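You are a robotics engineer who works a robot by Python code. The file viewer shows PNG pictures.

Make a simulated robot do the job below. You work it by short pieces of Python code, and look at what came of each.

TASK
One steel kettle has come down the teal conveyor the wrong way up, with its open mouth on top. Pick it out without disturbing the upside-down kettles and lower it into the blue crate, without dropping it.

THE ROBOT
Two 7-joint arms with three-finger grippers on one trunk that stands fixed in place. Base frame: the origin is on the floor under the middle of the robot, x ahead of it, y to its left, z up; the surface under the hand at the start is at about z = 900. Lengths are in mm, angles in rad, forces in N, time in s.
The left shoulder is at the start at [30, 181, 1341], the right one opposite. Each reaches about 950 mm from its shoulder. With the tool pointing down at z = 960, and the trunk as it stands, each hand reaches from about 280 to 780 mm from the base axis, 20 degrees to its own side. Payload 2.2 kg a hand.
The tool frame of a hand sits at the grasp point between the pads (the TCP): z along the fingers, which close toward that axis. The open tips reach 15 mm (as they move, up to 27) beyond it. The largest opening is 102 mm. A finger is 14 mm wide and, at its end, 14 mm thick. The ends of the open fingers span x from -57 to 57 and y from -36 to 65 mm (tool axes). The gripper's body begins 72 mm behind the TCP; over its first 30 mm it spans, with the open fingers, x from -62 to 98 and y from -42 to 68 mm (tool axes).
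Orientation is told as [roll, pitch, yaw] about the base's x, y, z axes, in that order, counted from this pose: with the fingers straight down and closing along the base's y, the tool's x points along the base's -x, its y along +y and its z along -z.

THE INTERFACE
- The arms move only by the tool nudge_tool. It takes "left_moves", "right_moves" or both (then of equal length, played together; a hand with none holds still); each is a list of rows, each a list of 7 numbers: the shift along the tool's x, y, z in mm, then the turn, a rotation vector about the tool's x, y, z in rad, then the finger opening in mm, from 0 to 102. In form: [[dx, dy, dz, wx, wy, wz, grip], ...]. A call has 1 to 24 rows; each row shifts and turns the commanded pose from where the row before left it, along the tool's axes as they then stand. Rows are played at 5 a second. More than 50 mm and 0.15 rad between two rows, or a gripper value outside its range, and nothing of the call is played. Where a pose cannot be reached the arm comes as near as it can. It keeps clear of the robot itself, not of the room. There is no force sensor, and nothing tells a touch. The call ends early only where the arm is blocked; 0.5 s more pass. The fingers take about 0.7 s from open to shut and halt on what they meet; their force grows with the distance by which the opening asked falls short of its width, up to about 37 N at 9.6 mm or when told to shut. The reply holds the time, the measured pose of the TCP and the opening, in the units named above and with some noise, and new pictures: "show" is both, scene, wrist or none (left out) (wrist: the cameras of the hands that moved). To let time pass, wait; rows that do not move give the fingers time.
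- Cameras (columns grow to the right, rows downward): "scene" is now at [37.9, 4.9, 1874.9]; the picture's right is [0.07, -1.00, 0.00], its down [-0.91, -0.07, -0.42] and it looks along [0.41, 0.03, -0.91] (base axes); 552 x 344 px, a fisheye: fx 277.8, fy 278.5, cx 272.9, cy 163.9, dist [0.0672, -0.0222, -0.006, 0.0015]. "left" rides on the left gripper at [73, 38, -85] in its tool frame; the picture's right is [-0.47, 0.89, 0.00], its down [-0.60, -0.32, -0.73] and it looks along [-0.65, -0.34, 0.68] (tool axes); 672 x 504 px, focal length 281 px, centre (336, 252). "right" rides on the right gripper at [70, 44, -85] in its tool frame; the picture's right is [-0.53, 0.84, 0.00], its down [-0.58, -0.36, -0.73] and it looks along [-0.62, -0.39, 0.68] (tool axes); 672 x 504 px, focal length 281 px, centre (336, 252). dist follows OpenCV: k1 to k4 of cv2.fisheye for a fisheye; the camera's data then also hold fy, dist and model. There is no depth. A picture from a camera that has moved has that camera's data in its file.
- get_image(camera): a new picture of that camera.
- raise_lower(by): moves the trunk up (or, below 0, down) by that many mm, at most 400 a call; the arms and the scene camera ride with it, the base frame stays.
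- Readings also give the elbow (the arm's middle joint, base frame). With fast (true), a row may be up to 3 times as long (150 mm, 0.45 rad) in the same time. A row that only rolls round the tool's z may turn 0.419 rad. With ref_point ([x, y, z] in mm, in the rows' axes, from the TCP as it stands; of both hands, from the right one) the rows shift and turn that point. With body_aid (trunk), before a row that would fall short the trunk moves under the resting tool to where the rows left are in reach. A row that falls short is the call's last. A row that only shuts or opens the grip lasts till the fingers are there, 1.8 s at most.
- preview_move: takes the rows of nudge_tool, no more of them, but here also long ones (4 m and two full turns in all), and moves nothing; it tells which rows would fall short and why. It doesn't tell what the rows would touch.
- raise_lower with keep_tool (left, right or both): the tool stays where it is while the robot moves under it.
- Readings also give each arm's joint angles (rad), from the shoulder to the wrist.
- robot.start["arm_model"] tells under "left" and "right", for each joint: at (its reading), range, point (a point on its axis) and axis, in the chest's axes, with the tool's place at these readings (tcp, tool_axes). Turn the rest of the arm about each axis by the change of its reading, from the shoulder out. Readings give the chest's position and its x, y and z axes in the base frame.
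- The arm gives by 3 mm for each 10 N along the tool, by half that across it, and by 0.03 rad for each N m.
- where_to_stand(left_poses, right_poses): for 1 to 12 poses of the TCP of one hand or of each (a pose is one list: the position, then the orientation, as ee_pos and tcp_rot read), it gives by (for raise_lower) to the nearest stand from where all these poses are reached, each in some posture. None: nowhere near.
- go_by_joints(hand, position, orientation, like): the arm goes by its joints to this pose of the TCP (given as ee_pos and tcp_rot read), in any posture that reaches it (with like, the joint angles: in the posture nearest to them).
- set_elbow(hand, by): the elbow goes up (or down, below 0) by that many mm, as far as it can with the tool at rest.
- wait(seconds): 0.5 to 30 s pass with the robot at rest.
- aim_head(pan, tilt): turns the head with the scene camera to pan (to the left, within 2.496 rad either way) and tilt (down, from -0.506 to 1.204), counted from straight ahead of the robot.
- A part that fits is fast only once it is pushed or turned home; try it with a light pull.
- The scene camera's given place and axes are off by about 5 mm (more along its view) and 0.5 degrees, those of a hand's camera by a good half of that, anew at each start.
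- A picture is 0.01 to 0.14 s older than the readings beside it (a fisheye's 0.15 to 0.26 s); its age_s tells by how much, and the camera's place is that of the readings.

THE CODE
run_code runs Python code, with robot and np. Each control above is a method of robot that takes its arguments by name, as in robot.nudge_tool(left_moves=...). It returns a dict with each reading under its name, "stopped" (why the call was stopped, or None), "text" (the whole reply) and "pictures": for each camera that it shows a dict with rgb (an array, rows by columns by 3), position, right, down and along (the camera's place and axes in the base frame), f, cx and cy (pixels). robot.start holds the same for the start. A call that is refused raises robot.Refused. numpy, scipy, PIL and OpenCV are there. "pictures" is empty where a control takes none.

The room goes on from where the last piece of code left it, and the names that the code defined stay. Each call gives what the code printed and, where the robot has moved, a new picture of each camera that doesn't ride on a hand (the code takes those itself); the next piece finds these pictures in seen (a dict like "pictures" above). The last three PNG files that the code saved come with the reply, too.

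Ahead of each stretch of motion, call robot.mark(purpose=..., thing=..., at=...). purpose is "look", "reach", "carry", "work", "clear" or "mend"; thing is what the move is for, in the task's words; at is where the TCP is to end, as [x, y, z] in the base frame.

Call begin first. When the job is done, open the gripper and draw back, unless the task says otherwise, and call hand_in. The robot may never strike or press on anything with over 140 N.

Request:
begin()

```text
The code runs in /workdir/runs/start0.
clock: 0.0
left_ee_pos: [604.4, 256.9, 1351.4]
left_tcp_rot: [0.0, 0.002, 0.0]
left_width: 100.4
left_joint angles: [-0.021, 0.569, -0.061, 1.316, -0.36, 1.339, 0.108]
left_elbow: [257.6, 282.0, 1626.1]
right_ee_pos: [536.8, -168.0, 1374.1]
right_tcp_rot: [-0.001, 0.001, 0.001]
right_width: 99.6
right_joint angles: [-0.206, 0.215, 0.356, 1.33, -0.354, 1.328, 0.305]
right_elbow: [199.8, -258.7, 1649.1]
trunk travel left (down, up): [-425.0, 115.0]
chest position: [5.0, 0.9, 1339.5]
chest axes: [[1.0, -0.0004, -0.0034], [0.0004, 1.0, -0.0002], [0.0034, 0.0002, 1.0]]
head pan, tilt: [0.073, 1.14]
at 0 s; pictures: scene
```

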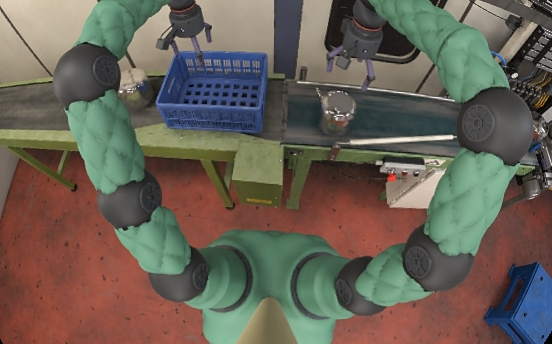

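```python
from PIL import Image
import cv2, json
print(robot.start.keys())
print(robot.start['text'] if 'text' in robot.start else '')
print(robot.start['arm_model'])
def save(p,name,s=1):
    im=Image.fromarray(p['rgb'])
    if s!=1: im=im.resize((int(im.width*s),int(im.height*s)),Image.LANCZOS)
    im.save(name)
P={}
for c in ['scene','left','right']:
    r=robot.get_image(camera=c)
    p=r['pictures'][c]; P[c]=p
    print(c,{k:v for k,v in p.items() if k!='rgb'})
    save(p,c+'0.png',3 if c=='scene' else 2)
```

```text
dict_keys(['stopped', 'text', 'clock', 'left_ee_pos', 'left_tcp_rot', 'left_width', 'left_joint angles', 'left_elbow', 'right_ee_pos', 'right_tcp_rot', 'right_width', 'right_joint angles', 'right_elbow', 'trunk travel left (down, up)', 'chest position', 'chest axes', 'head pan, tilt', 'pictures', 'arm_model'])
clock: 0.0
left_ee_pos: [604.4, 256.9, 1351.4]
left_tcp_rot: [0.0, 0.002, 0.0]
left_width: 100.4
left_joint angles: [-0.021, 0.569, -0.061, 1.316, -0.36, 1.339, 0.108]
left_elbow: [257.6, 282.0, 1626.1]
right_ee_pos: [536.8, -168.0, 1374.1]
right_tcp_rot: [-0.001, 0.001, 0.001]
right_width: 99.6
right_joint angles: [-0.206, 0.215, 0.356, 1.33, -0.354, 1.328, 0.305]
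right_elbow: [199.8, -258.7, 1649.1]
trunk travel left (down, up): [-425.0, 115.0]
chest position: [5.0, 0.9, 1339.5]
chest axes: [[1.0, -0.0004, -0.0034], [0.0004, 1.0, -0.0002], [0.0034, 0.0002, 1.0]]
head pan, tilt: [0.073, 1.14]
{'left': {'at': [-0.02094, 0.5688, -0.06021, 1.31511, -0.36006, 1.33849, 0.10769], 'range': [[-2.25147, 2.25147], [-1.46608, 2.05949], [-0.45379, 1.65806], [0.03491, 2.56563], [-2.86234, 2.86234], [-2.00713, 2.00713], [-3.00197, 3.00197]], 'point': [[26.0, 123.5, -155.9], [25.5, 180.9, 1.5], [125.8, 233.0, 150.7], [249.7, 280.2, 288.3], [366.2, 281.1, 298.1], [593.9, 256.4, 245.2], [594.2, 256.4, 175.2]], 'axis': [[-0.0032, 0.3427, 0.9395], [0.0221, 0.9392, -0.3425], [0.0221, 0.9392, -0.3425], [0.0221, 0.9392, -0.3425], [-0.9688, 0.1048, 0.2248], [0.1078, 0.9942, 0.0008], [-0.0056, -0.0002, 1.0]], 'slides': [False, False, False, False, False, False, False], 'tcp': [595.1, 256.5, 16.7], 'tool_axes': [[-1.0, 0.0004, -0.0056], [0.0004, 1.0, 0.0002], [0.0056, 0.0002, -1.0]]}, 'right': {'at': [-0.20508, 0.21537, 0.35622, 1.32959, -0.3536, 1.32767, 0.30613], 'range': [[-2.25147, 2.25147], [-1.46608, 2.05949], [-0.45379, 1.65806], [0.03491, 2.56563], [-2.86234, 2.86234], [-2.00713, 2.00713], [-3.00197, 3.00197]], 'point': [[26.0, -124.1, -155.9], [25.5, -181.6, 1.4], [64.1, -236.7, 176.1], [194.0, -258.1, 314.4], [308.5, -235.8, 323.1], [526.3, -167.1, 267.8], [526.7, -167.1, 197.8]], 'axis': [[0.0032, 0.3431, -0.9393], [-0.2049, 0.9196, 0.3352], [-0.2049, 0.9196, 0.3352], [-0.2049, 0.9196, 0.3352], [0.9269, 0.2923, -0.2354], [-0.301, 0.9536, -0.0014], [0.0057, 0.0004, -1.0]], 'slides': [False, False, False, False, False, False, False], 'tcp': [527.6, -167.0, 39.3], 'tool_axes': [[-1.0, 0.0003, -0.0057], [0.0003, 1.0, 0.0004], [0.0057, 0.0004, -1.0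]]}}
scene {'position': array([  37.9,    4.9, 1874.9]), 'right': array([ 0.0724, -0.9974,  0.    ]), 'down': array([-0.9072, -0.0659, -0.4154]), 'along': array([ 0.4143,  0.0301, -0.9096]), 'f': 277.8, 'cx': 272.9, 'cy': 163.9, 'fy': 278.5, 'dist': array([ 0.0672, -0.0222, -0.006 ,  0.0015]), 'model': 'fisheye', 'age_s': 0.255}
left {'position': array([ 531.3,  295.1, 1436.6]), 'right': array([ 4.675e-01,  8.840e-01, -8.000e-04]), 'down': array([ 0.6046, -0.3191,  0.7299]), 'along': array([ 0.6449, -0.3417, -0.6836]), 'f': 280.9, 'cx': 336.0, 'cy': 252.0, 'age_s': 0.023}
right {'position': array([ 466.1, -121.8, 1458.4]), 'right': array([0.5342, 0.8454, 0.0009]), 'down': array([ 0.5768, -0.3652,  0.7307]), 'along': array([ 0.6181, -0.3898, -0.6827]), 'f': 280.9, 'cx': 336.0, 'cy': 252.0, 'age_s': 0.034}
at 0 s; pictures: scene0.png, left0.png, right0.png
```

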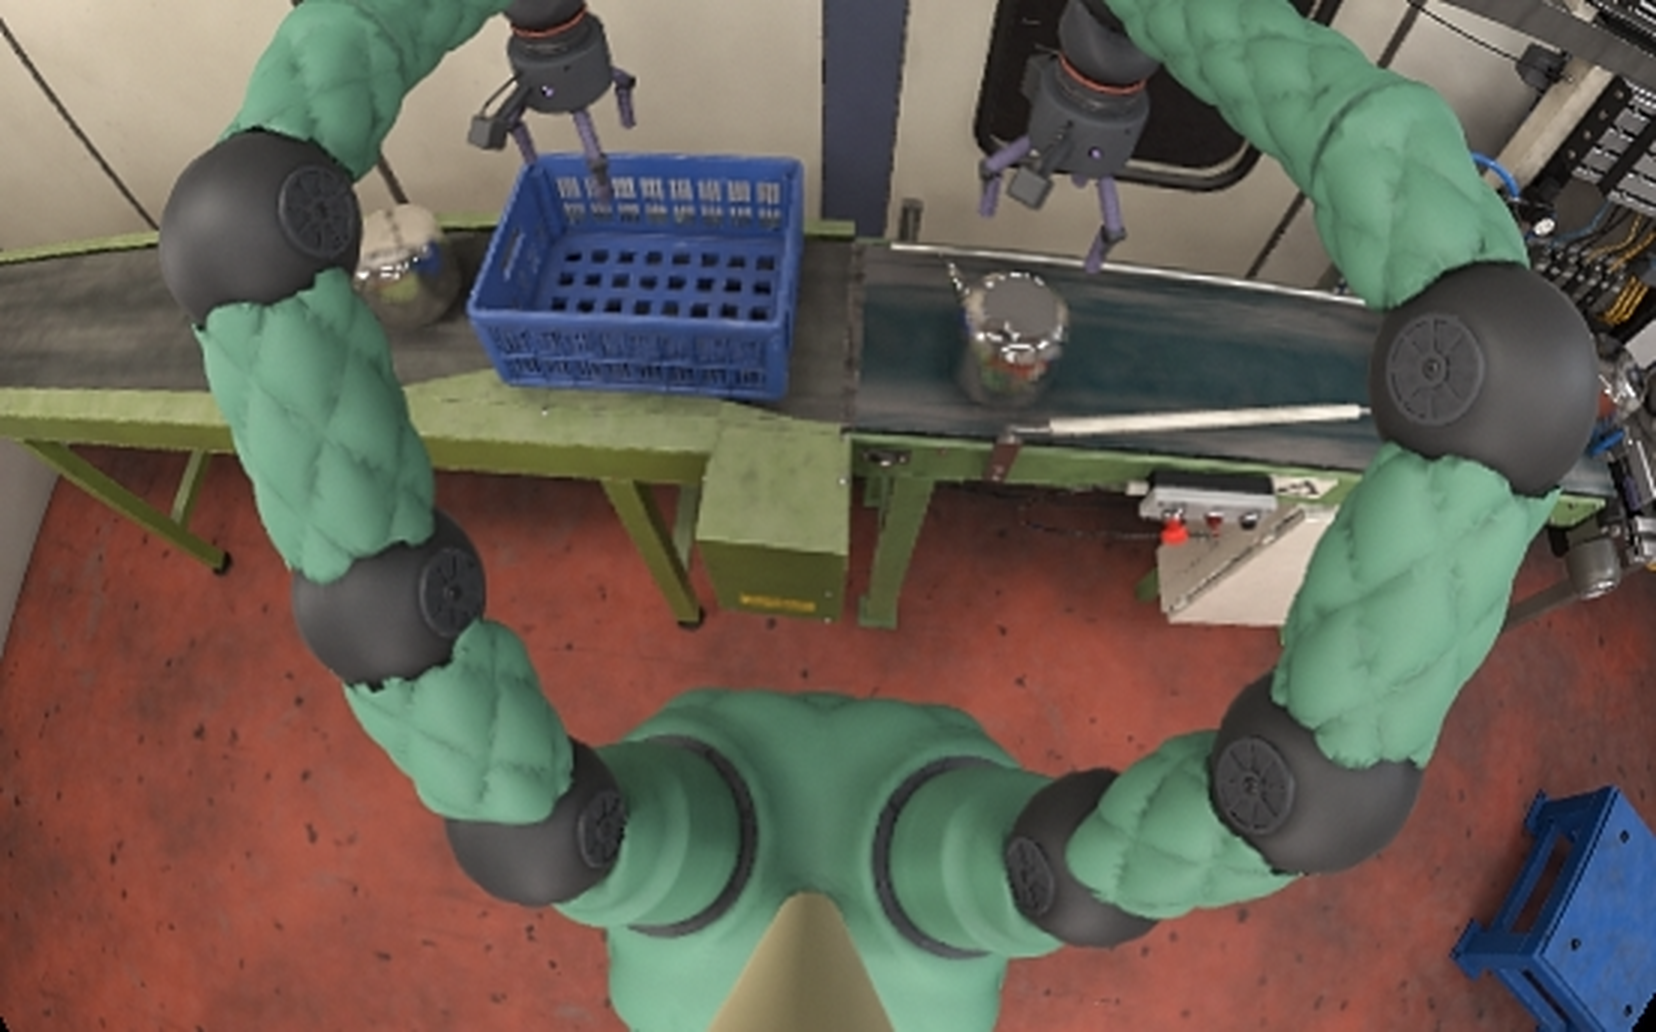

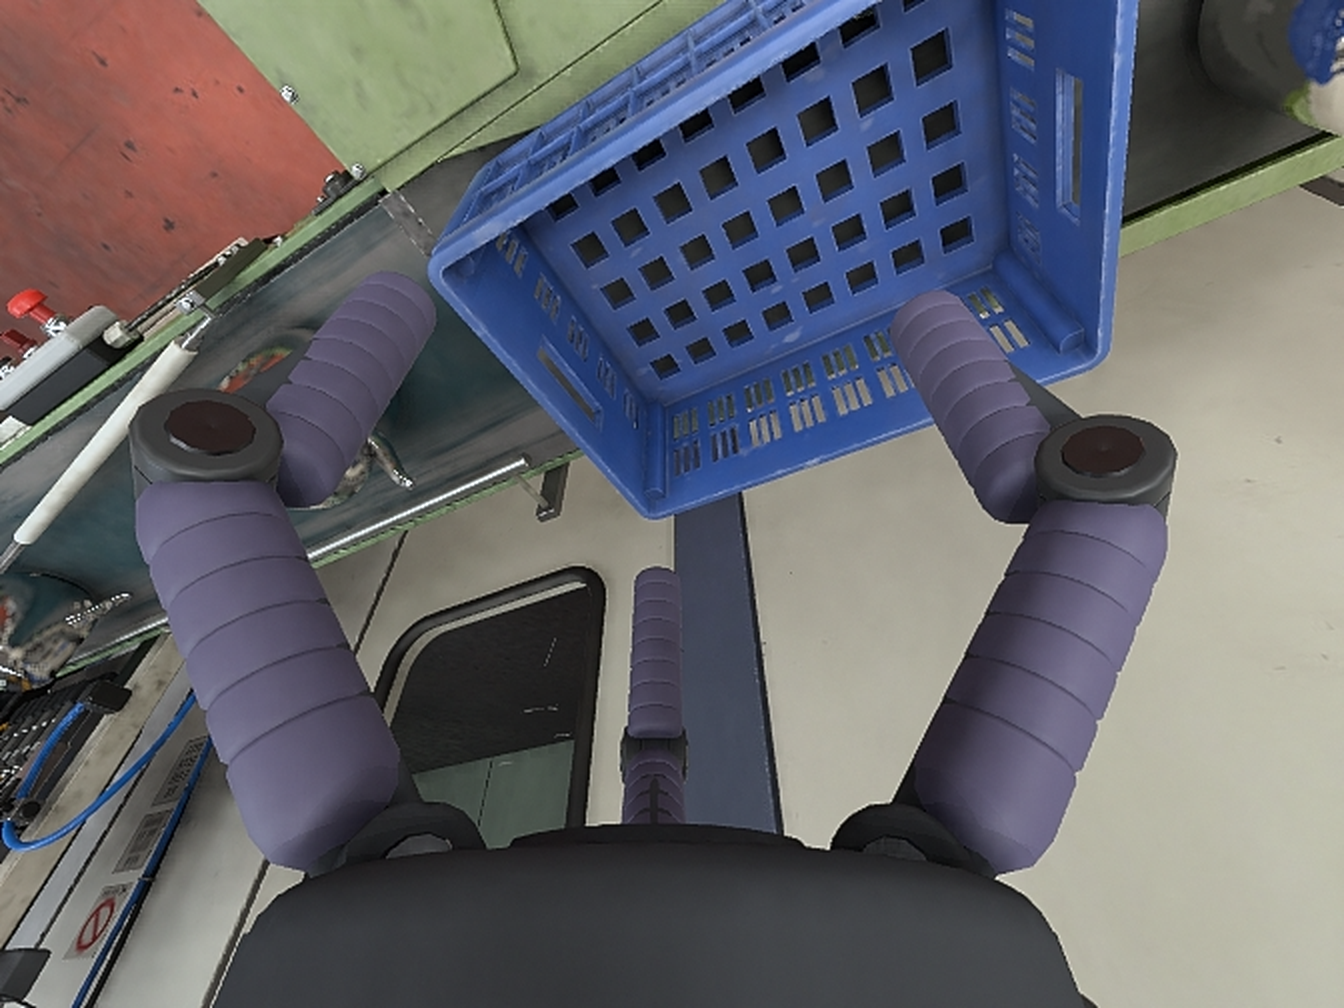

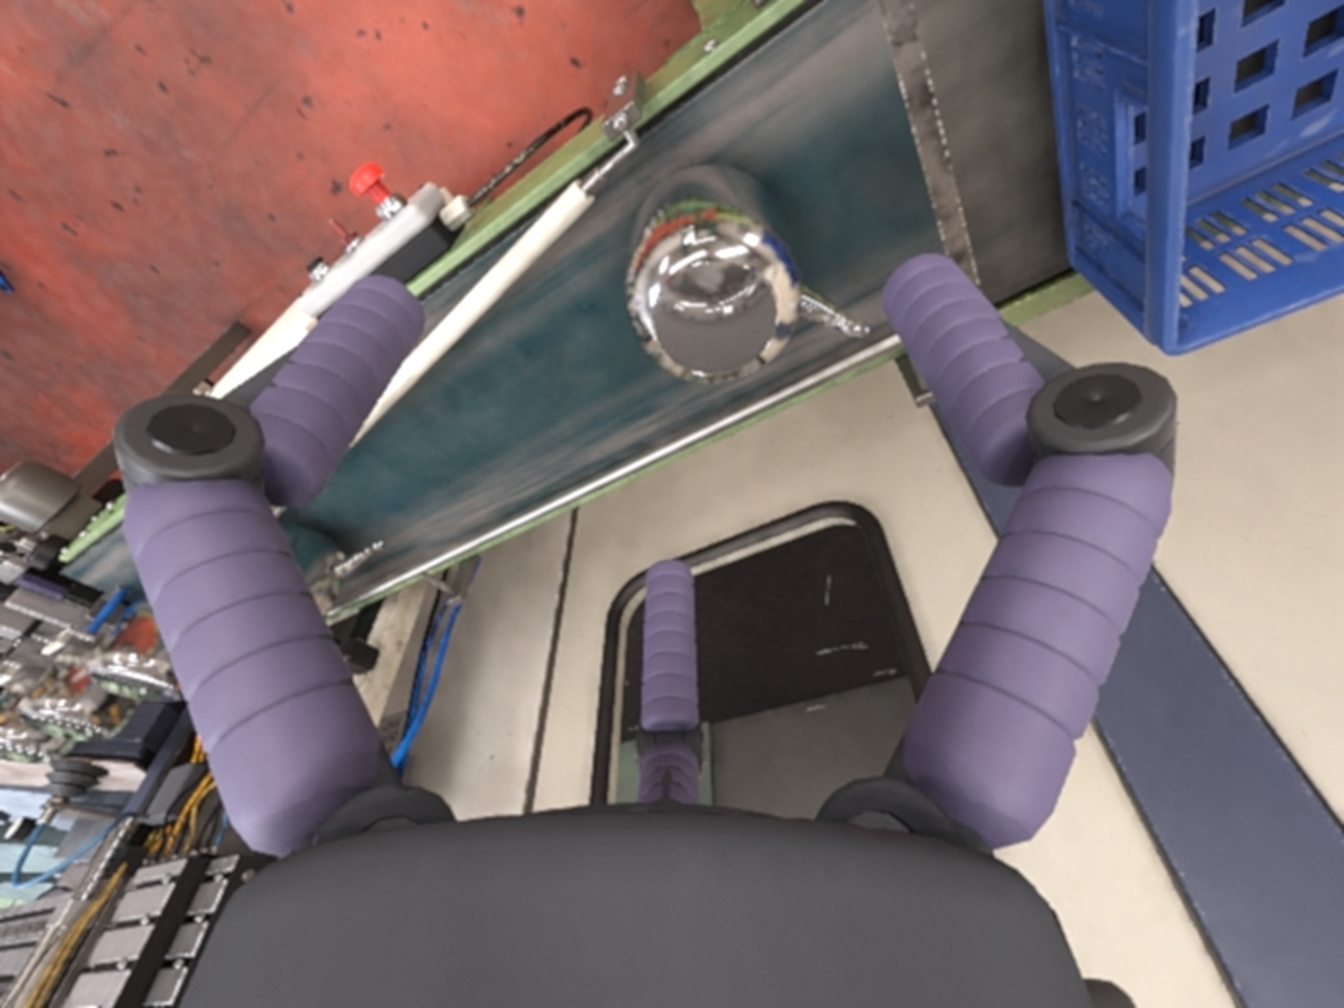

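```python
def crop(p,box,name,s=4):
    im=Image.fromarray(p['rgb']).crop(box)
    im=im.resize((int(im.width*s),int(im.height*s)),Image.BICUBIC); im.save(name)
def ray(p,u,v):
    if p.get('model')=='fisheye':
        K=np.array([[p['f'],0,p['cx']],[0,p['fy'],p['cy']],[0,0,1]])
        x,y=cv2.fisheye.undistortPoints(np.array([[[u,v]]],float),K,np.array(p['dist']))[0,0]
    else:
        x=(u-p['cx'])/p['f']; y=(v-p['cy'])/p['f']
    d=x*np.array(p['right'])+y*np.array(p['down'])+np.array(p['along'])
    return np.array(p['position']),d/np.linalg.norm(d)
def atz(p,u,v,z):
    o,d=ray(p,u,v); return o+d*(z-o[2])/d[2]
def proj(p,X):
    X=np.atleast_2d(np.array(X,float))-p['position']
    c=np.stack([X@p['right'],X@p['down'],X@p['along']],1)
    if p.get('model')=='fisheye':
        r=np.hypot(c[:,0],c[:,1]); th=np.arctan2(r,c[:,2]); k=p['dist']
        td=th*(1+k[0]*th**2+k[1]*th**4+k[2]*th**6+k[3]*th**8)
        return np.stack([p['cx']+p['f']*td*c[:,0]/r,p['cy']+p['fy']*td*c[:,1]/r],1)
    return np.stack([p['cx']+p['f']*c[:,0]/c[:,2],p['cy']+p['f']*c[:,1]/c[:,2]],1)
def tri(*obs):
    A=np.zeros((3,3));b=np.zeros(3);R=[]
    for p,u,v in obs:
        o,d=ray(p,u,v);M=np.eye(3)-np.outer(d,d);A+=M;b+=M@o;R.append((o,M))
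    X=np.linalg.solve(A,b)
    return X,[np.linalg.norm(M@(X-o)) for o,M in R]
np.set_printoptions(precision=1,suppress=True)
print('spout tip',tri((P['scene'],949/3,262/3),(P['right'],866/2,331/2),(P['left'],408/2,484/2)))
print('top centre',tri((P['scene'],1018/3,310/3),(P['right'],715/2,310/2)))
print('2nd spout tip',tri((P['right'],381/2,546/2),(P['left'],127/2,598/2)))
for z in (900,1000,1050): print(z,atz(P['right'],381/2,546/2,z),atz(P['left'],127/2,598/2,z))
crop(P['right'],(280,60,460,220),'a.png',6)
crop(P['left'],(0,250,130,380),'b.png',8)
crop(P['scene'],(280,50,552,200),'c.png',5)
```

```text
spout tip (array([ 751.6, -113.7, 1046.4]), [np.float64(1.9096445861618618), np.float64(2.068959646838007), np.float64(1.6558904540916204)])
top centre (array([ 646. , -193.4, 1093.1]), [np.float64(6.1071441923358805), np.float64(6.107144192335898)])
2nd spout tip (array([ 798.6, -857.1,  919.4]), [np.float64(2.333967087606674), np.float64(2.3339670876071033)])
900 [ 807.7 -881.4  900. ] [ 811.3 -903.7  900. ]
1000 [ 746.5 -745.4 1000. ] [ 759.1 -680.3 1000. ]
1050 [ 715.9 -677.3 1050. ] [ 733.  -568.6 1050. ]
at 0 s; pictures: a.png, b.png, c.png
```

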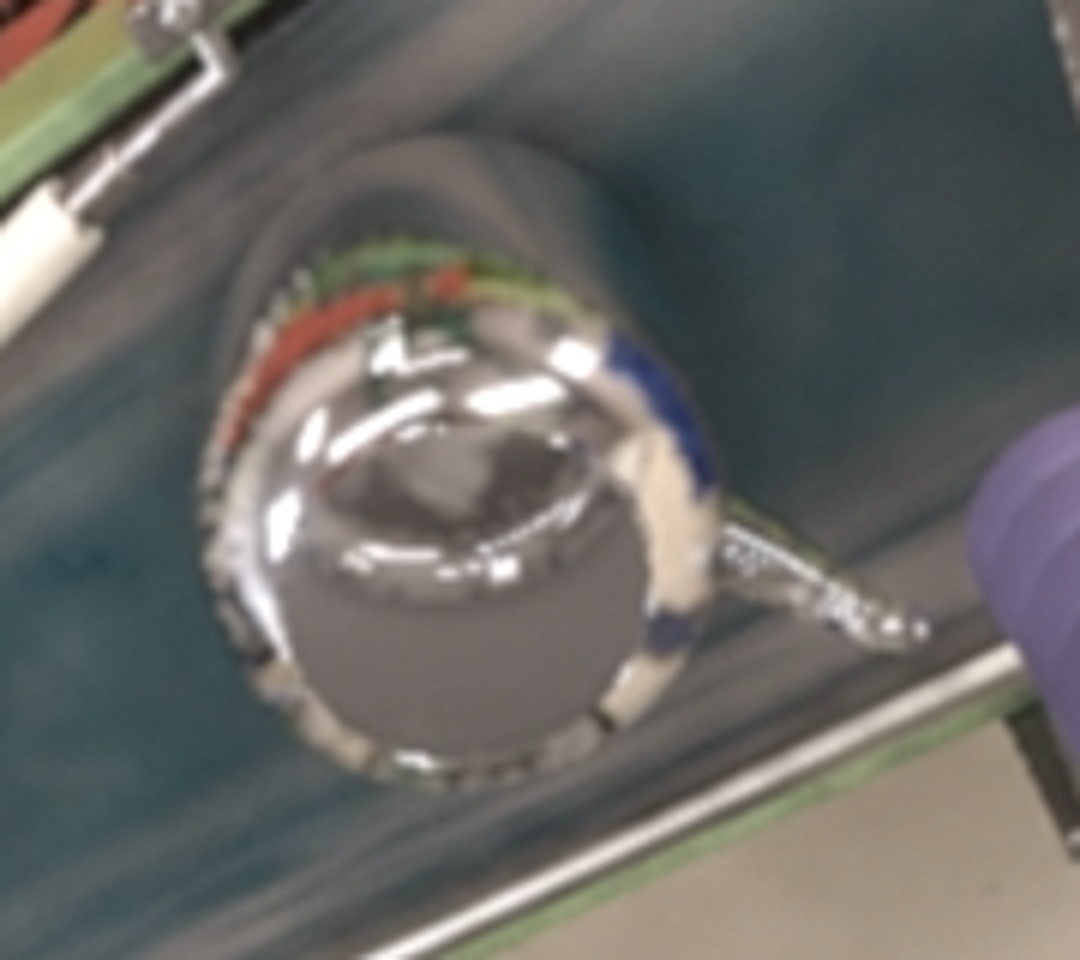

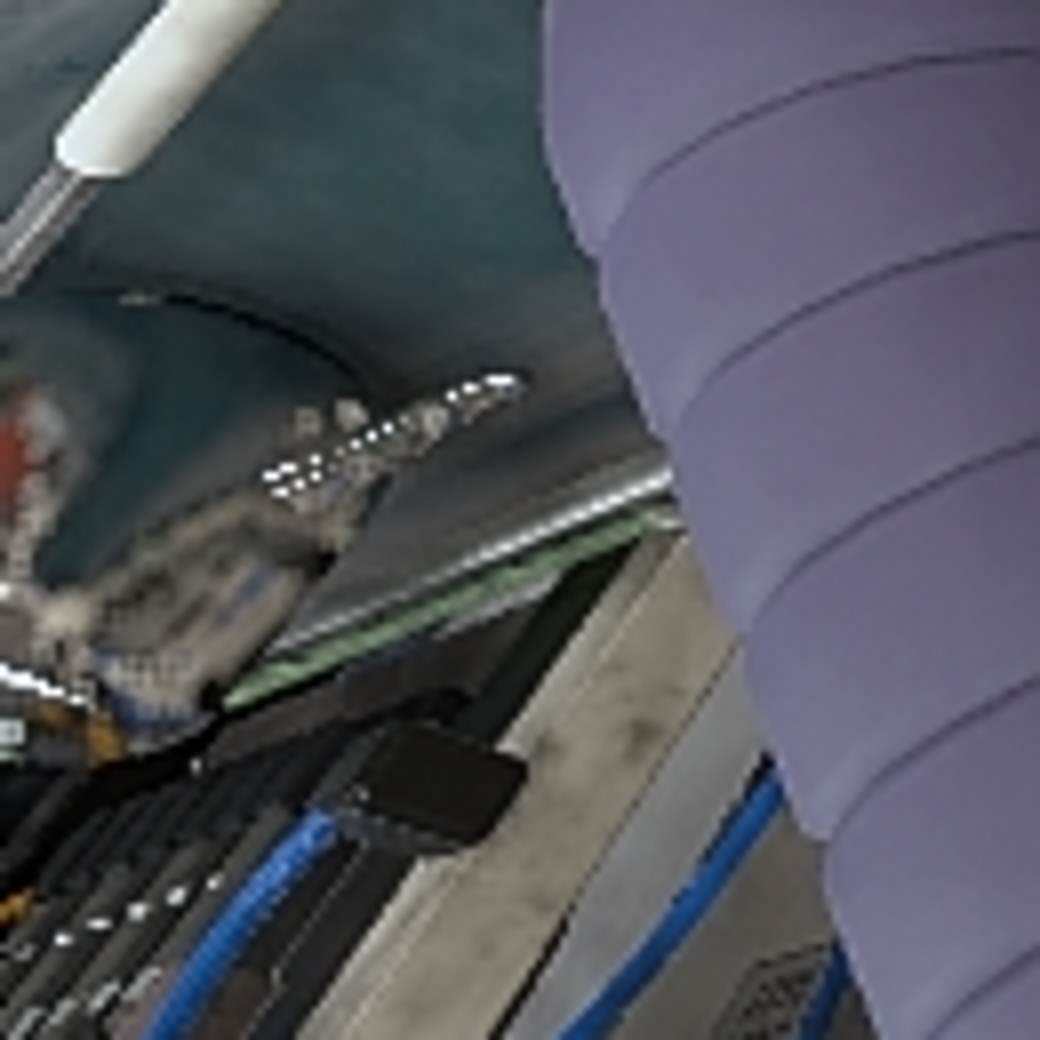

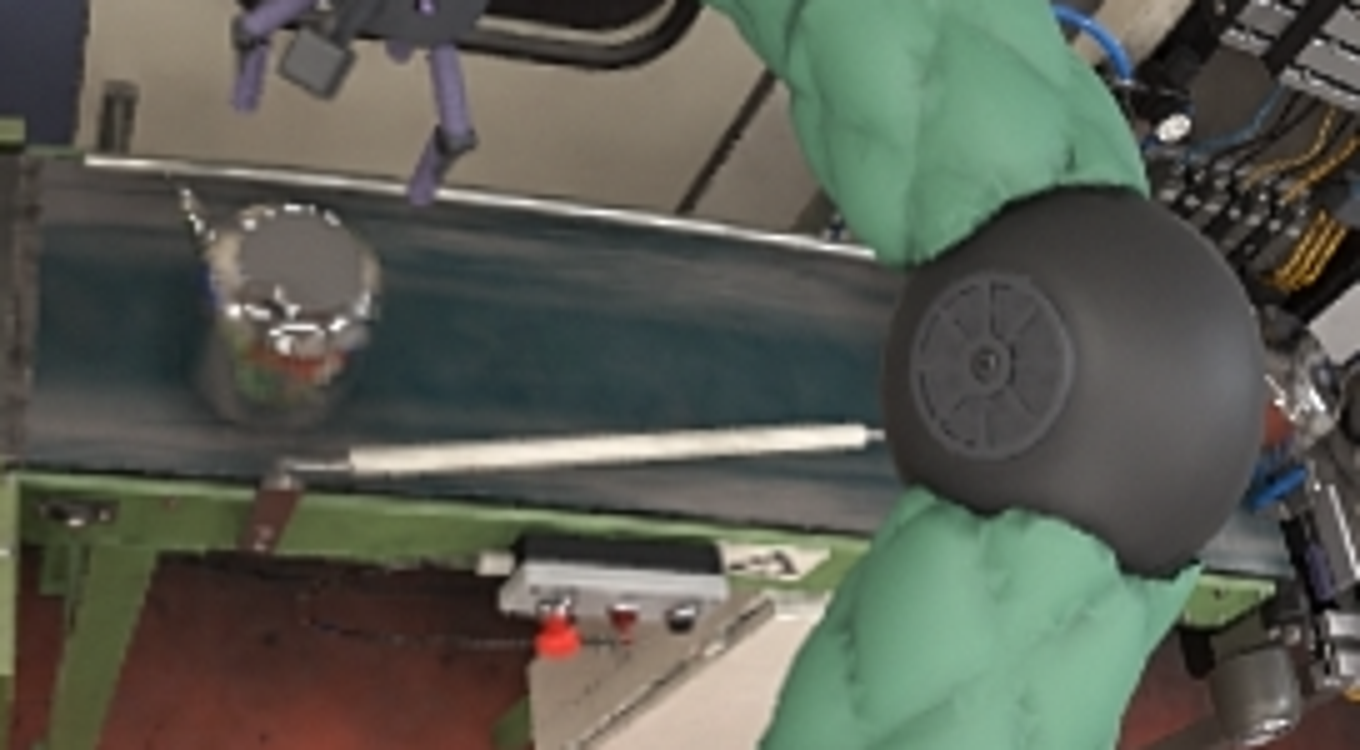

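```python
def avg(c,n=8):
    L=[robot.get_image(camera=c)['pictures'][c] for i in range(n)]
    p=dict(L[-1]); p['rgb']=np.mean([q['rgb'].astype(float) for q in L],0).round().astype(np.uint8)
    for k in ['position','right','down','along']: p[k]=np.mean([q[k] for q in L],0)
    return p
A={c:avg(c) for c in ['scene','left','right']}
crop(A['right'],(295,65,455,205),'a.png',7)
crop(A['scene'],(300,75,370,145),'b.png',14)
crop(A['scene'],(100,40,290,150),'c.png',7)
print(robot.get_image(camera='scene')['text'])
```

```text
taken
at 0 s; pictures: a.png, b.png, c.png
```

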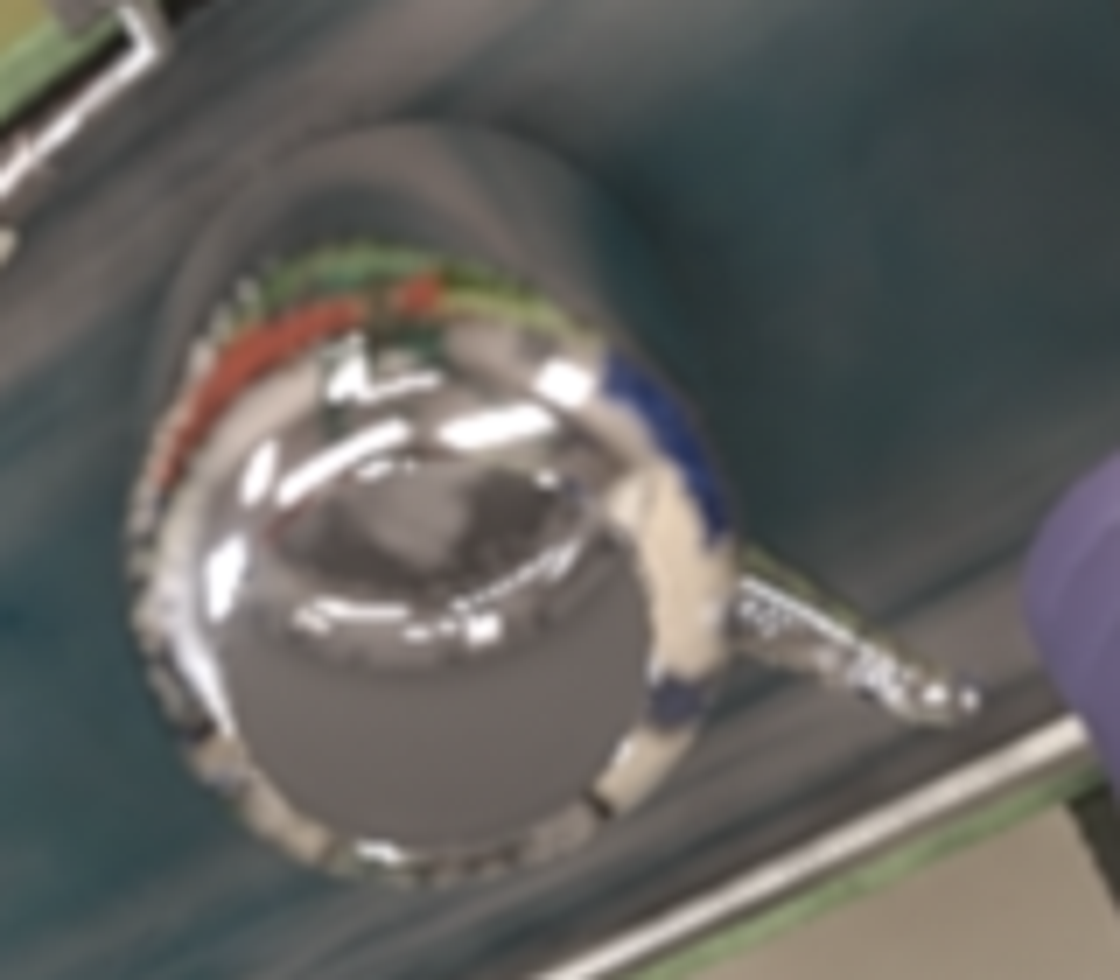

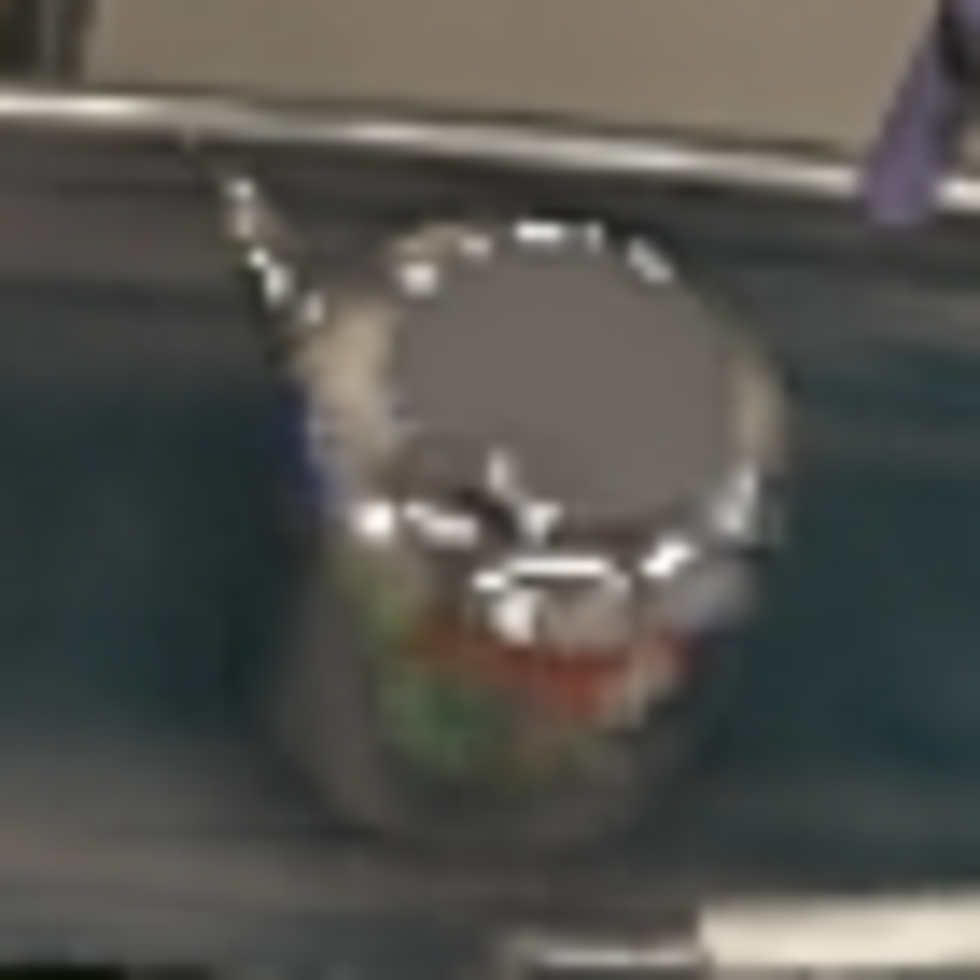

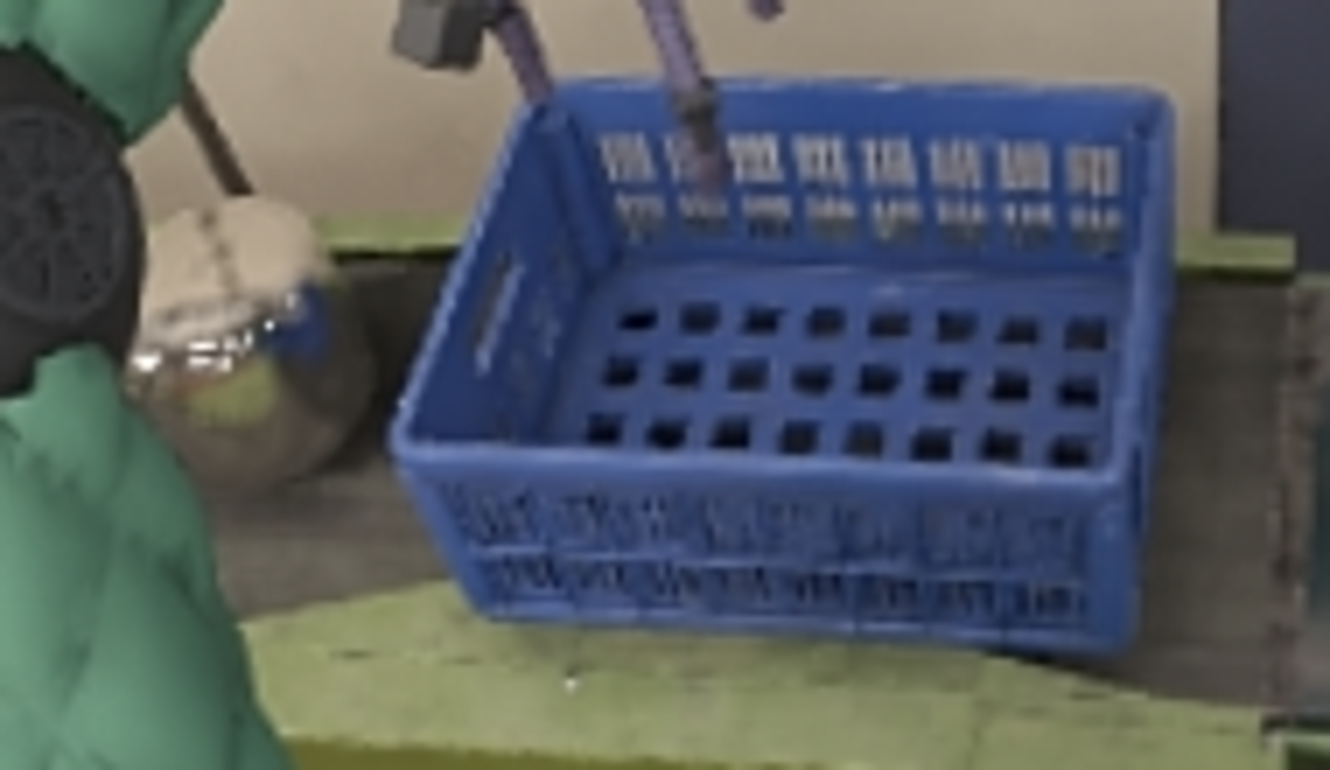

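```python
from scipy.optimize import least_squares
R_=A['right'];S_=A['scene'];L_=A['left']
print('mouth',tri((S_,300+567/14,75+390/14),(R_,295+435/7,65+648/7)))
for z in (1060,1080,1100):
    a=atz(R_,295+215/7,65+660/7,z);b=atz(R_,295+655/7,65+630/7,z);c=atz(R_,295+430/7,65+850/7,z)
    print(z,a,b,c,np.linalg.norm(a-b))
    a=atz(S_,300+395/14,75+380/14,z);b=atz(S_,300+740/14,75+400/14,z);print('  s',a,b,np.linalg.norm(a-b))
# crate rim corners
cs={'near-left':(100+392/7,40+445/7),'near-right':(100+1135/7,40+487/7),'far-right':(100+1170/7,40+92/7),'far-left':(100+540/7,40+80/7)}
print('NR',tri((S_,*cs['near-right']),(L_,430/2,265/2)))
print('FR',tri((S_,*cs['far-right']),(L_,652/2,519/2),(R_,1170/2,352/2)))
print('FL',tri((S_,*cs['far-left']),(L_,1107/2,364/2)))
crop(L_,(100,140,230,280),'a.png',7)
crop(L_,(200,0,600,280),'b.png',3.5)
```

```text
mouth (array([ 649.8, -197.1, 1091.5]), [np.float64(5.051003644603562), np.float64(5.05100364460358)])
1060 [ 642.1 -251.3 1060. ] [ 687.2 -166.7 1060. ] [ 710.  -235.3 1060. ] 95.80583752504128
  s [ 672.8 -153.4 1060. ] [ 676.3 -247.3 1060. ] 93.90938616999154
1080 [ 633.3 -244.8 1080. ] [ 676.1 -164.5 1080. ] [ 697.7 -229.6 1080. ] 90.99630752880432
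  s [ 657.2 -149.5 1080. ] [ 660.7 -241.1 1080. ] 91.60457855752392
1100 [ 624.4 -238.3 1100. ] [ 665.  -162.2 1100. ] [ 685.5 -223.9 1100. ] 86.18677753256726
  s [ 641.6 -145.7 1100. ] [ 645.  -234.9 1100. ] 89.29977094505634
NR (array([ 599.5,   84.7, 1083.7]), [np.float64(2.5815562485535493), np.float64(2.581556248553672)])
FR (array([ 888.1,   86.1, 1070.7]), [np.float64(9.059221661126168), np.float64(2.0983130968896635), np.float64(7.3181241077513315)])
FL (array([ 804.6,  428.4, 1162. ]), [np.float64(1.6108359023510284), np.float64(1.6108359023509473)])
at 0 s; pictures: a.png, b.png
```

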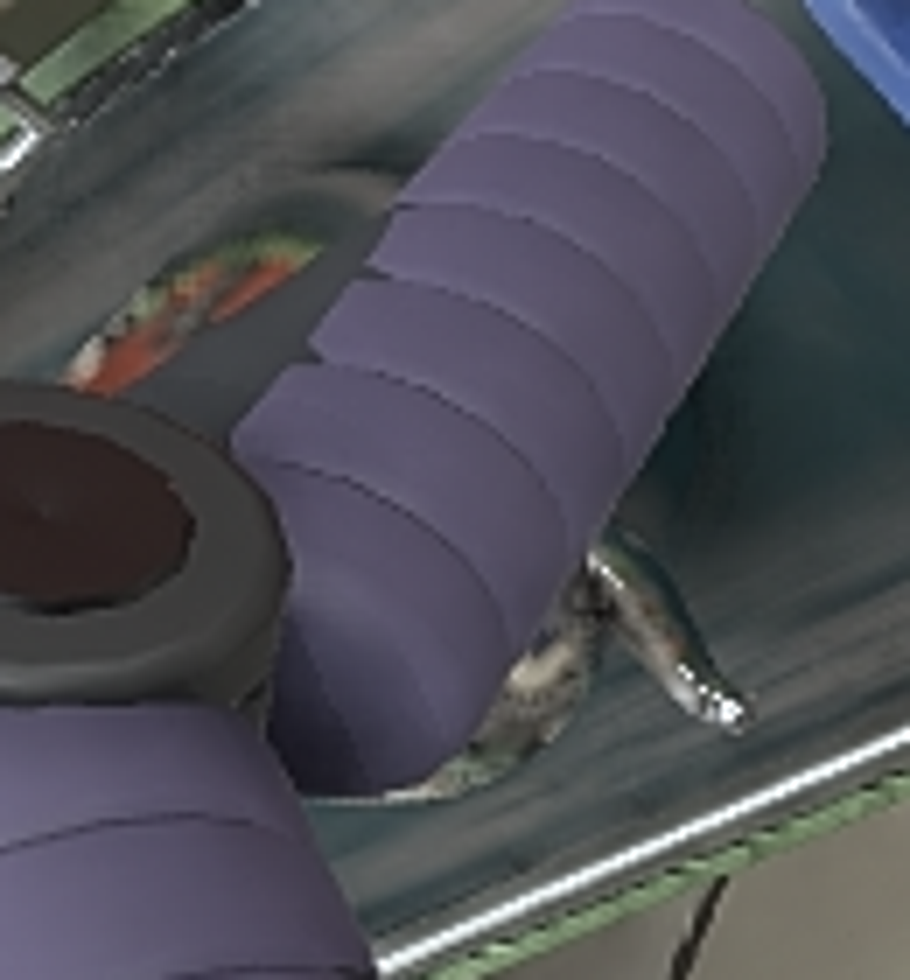

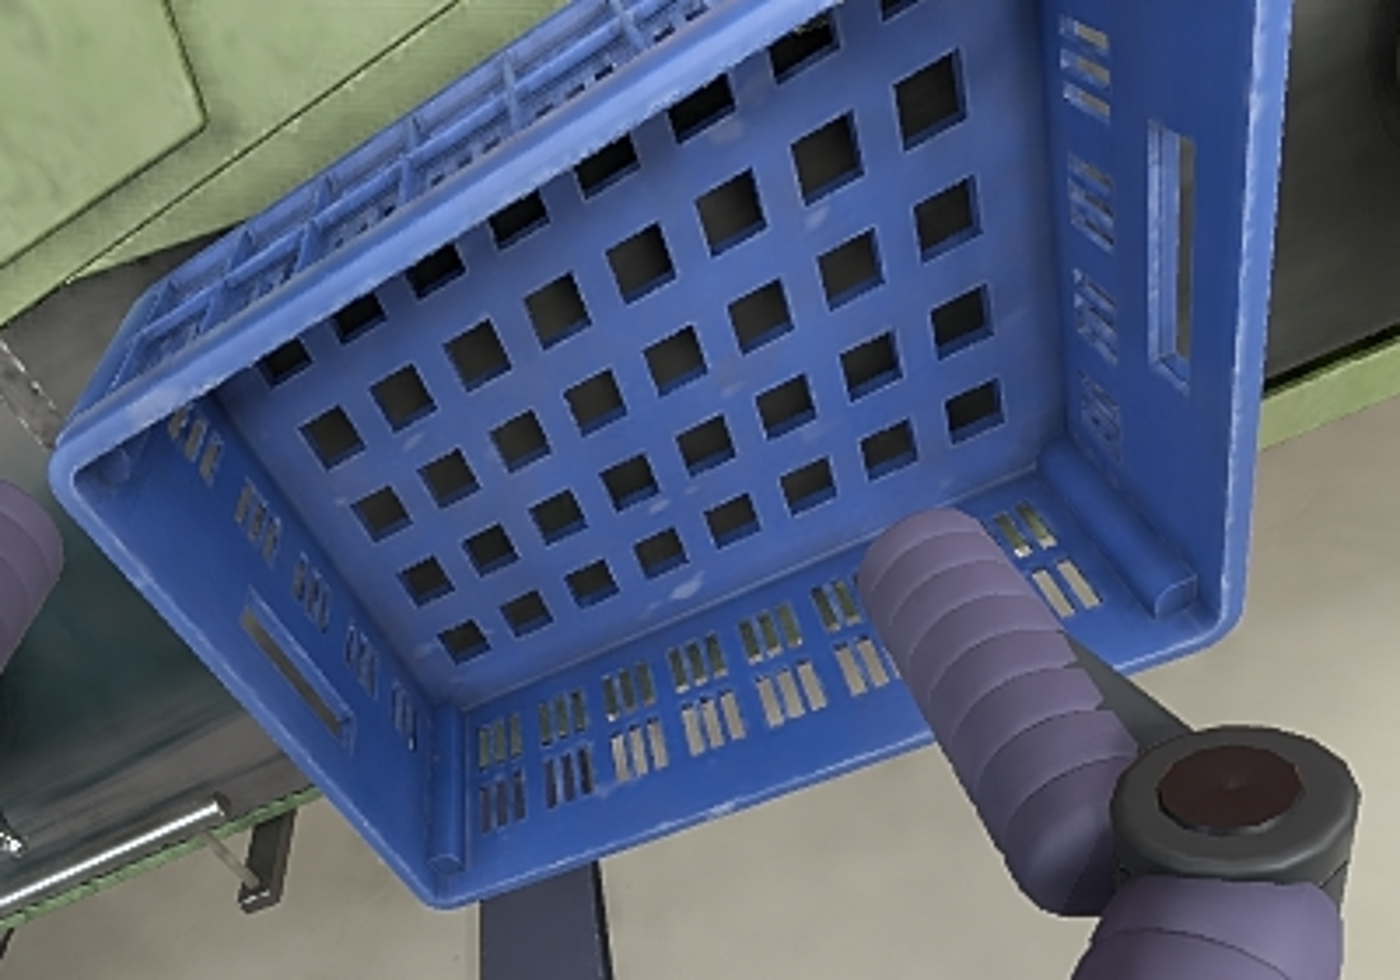

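```python
from PIL import ImageDraw
def overlay(p,box,s,curves,name):
    im=Image.fromarray(p['rgb']).crop(box); im=im.resize((int(im.width*s),int(im.height*s)),Image.BICUBIC)
    d=ImageDraw.Draw(im)
    for X,col in curves:
        uv=(proj(p,X)-np.array(box[:2]))*s
        d.line([tuple(q) for q in uv],fill=col,width=1)
    im.save(name)
def circ(c,r,z):
    t=np.linspace(0,2*np.pi,73); return np.stack([c[0]+r*np.cos(t),c[1]+r*np.sin(t),np.full_like(t,z)],1)
# base near edge, from right and scene
for u,v in [(190,250),(260,170),(340,130),(430,118),(520,140),(600,200)]: print('base R',atz(R_,295+u/7,65+v/7,900))
for u,v in [(275,720),(330,805),(420,850),(520,858),(620,830),(700,750)]: print('base S',atz(S_,300+u/14,75+v/14,900))
for u,v in [(300,670),(400,672),(500,655),(580,590)]: print('inner R',atz(R_,295+u/7,65+v/7,903))
# crate floor holes
def Lp(u,v): return (L_,200+u/3.5,v/3.5)
def Sp(u,v): return (S_,100+u/7,40+v/7)
print('hole FR',tri(Lp(463,641),Sp(1085,333)))
print('hole FL',tri(Lp(974,411),Sp(637,318)))
print('hole 3R',tri(Lp(381,513),Sp(1070,452)))
for n,(u,v) in {'NR':(52,470),'FR':(438,908),'FL':(1235,625)}.items(): print(n,atz(*Lp(u,v),1078))
for n,(u,v) in cs.items(): print(n,atz(S_,u,v,1078))
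c=(657,-199)
cur=[(circ(c,45,1080),'red'),(circ(c,68,1030),'yellow'),(circ(c,70,900),'cyan')]
overlay(R_,(295,65,455,205),7,cur,'a.png');overlay(S_,(300,75,370,145),14,cur,'b.png');overlay(L_,(100,140,230,280),7,cur,'c.png')
```

```text
base R [ 611.9 -243.6  900. ]
base R [ 605.8 -217.7  900. ]
base R [ 608.9 -195.6  900. ]
base R [ 618.7 -175.   900. ]
base R [ 635.3 -158.   900. ]
base R [ 658.8 -146.9  900. ]
base S [ 666.8 -144.7  900. ]
base S [ 638.6 -160.8  900. ]
base S [ 625.5 -187.5  900. ]
base S [ 625.3 -217.4  900. ]
base S [ 637.6 -248.2  900. ]
base S [ 668.  -274.6  900. ]
inner R [ 728.2 -282.1  903. ]
inner R [ 745.2 -256.5  903. ]
inner R [ 756.6 -227.9  903. ]
inner R [ 750.8 -198.   903. ]
hole FR (array([810. , 138.7, 949.5]), [np.float64(1.6633719626469279), np.float64(1.6633719626466112)])
hole FL (array([795. , 412.8, 973.5]), [np.float64(2.214628456618356), np.float64(2.2146284566183008)])
hole 3R (array([722.2, 137.8, 947.1]), [np.float64(0.28657366269003914), np.float64(0.28657366269024176)])
NR [ 600.2   81.5 1078. ]
FR [ 878.3   87.6 1078. ]
FL [ 878.7  468.9 1078. ]
near-left [ 616.8  487.1 1078. ]
near-right [ 606.3   84.  1078. ]
far-right [ 891.8   90.4 1078. ]
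far-left [ 896.9  477.6 1078. ]
at 0 s; pictures: a.png, b.png, c.png
```

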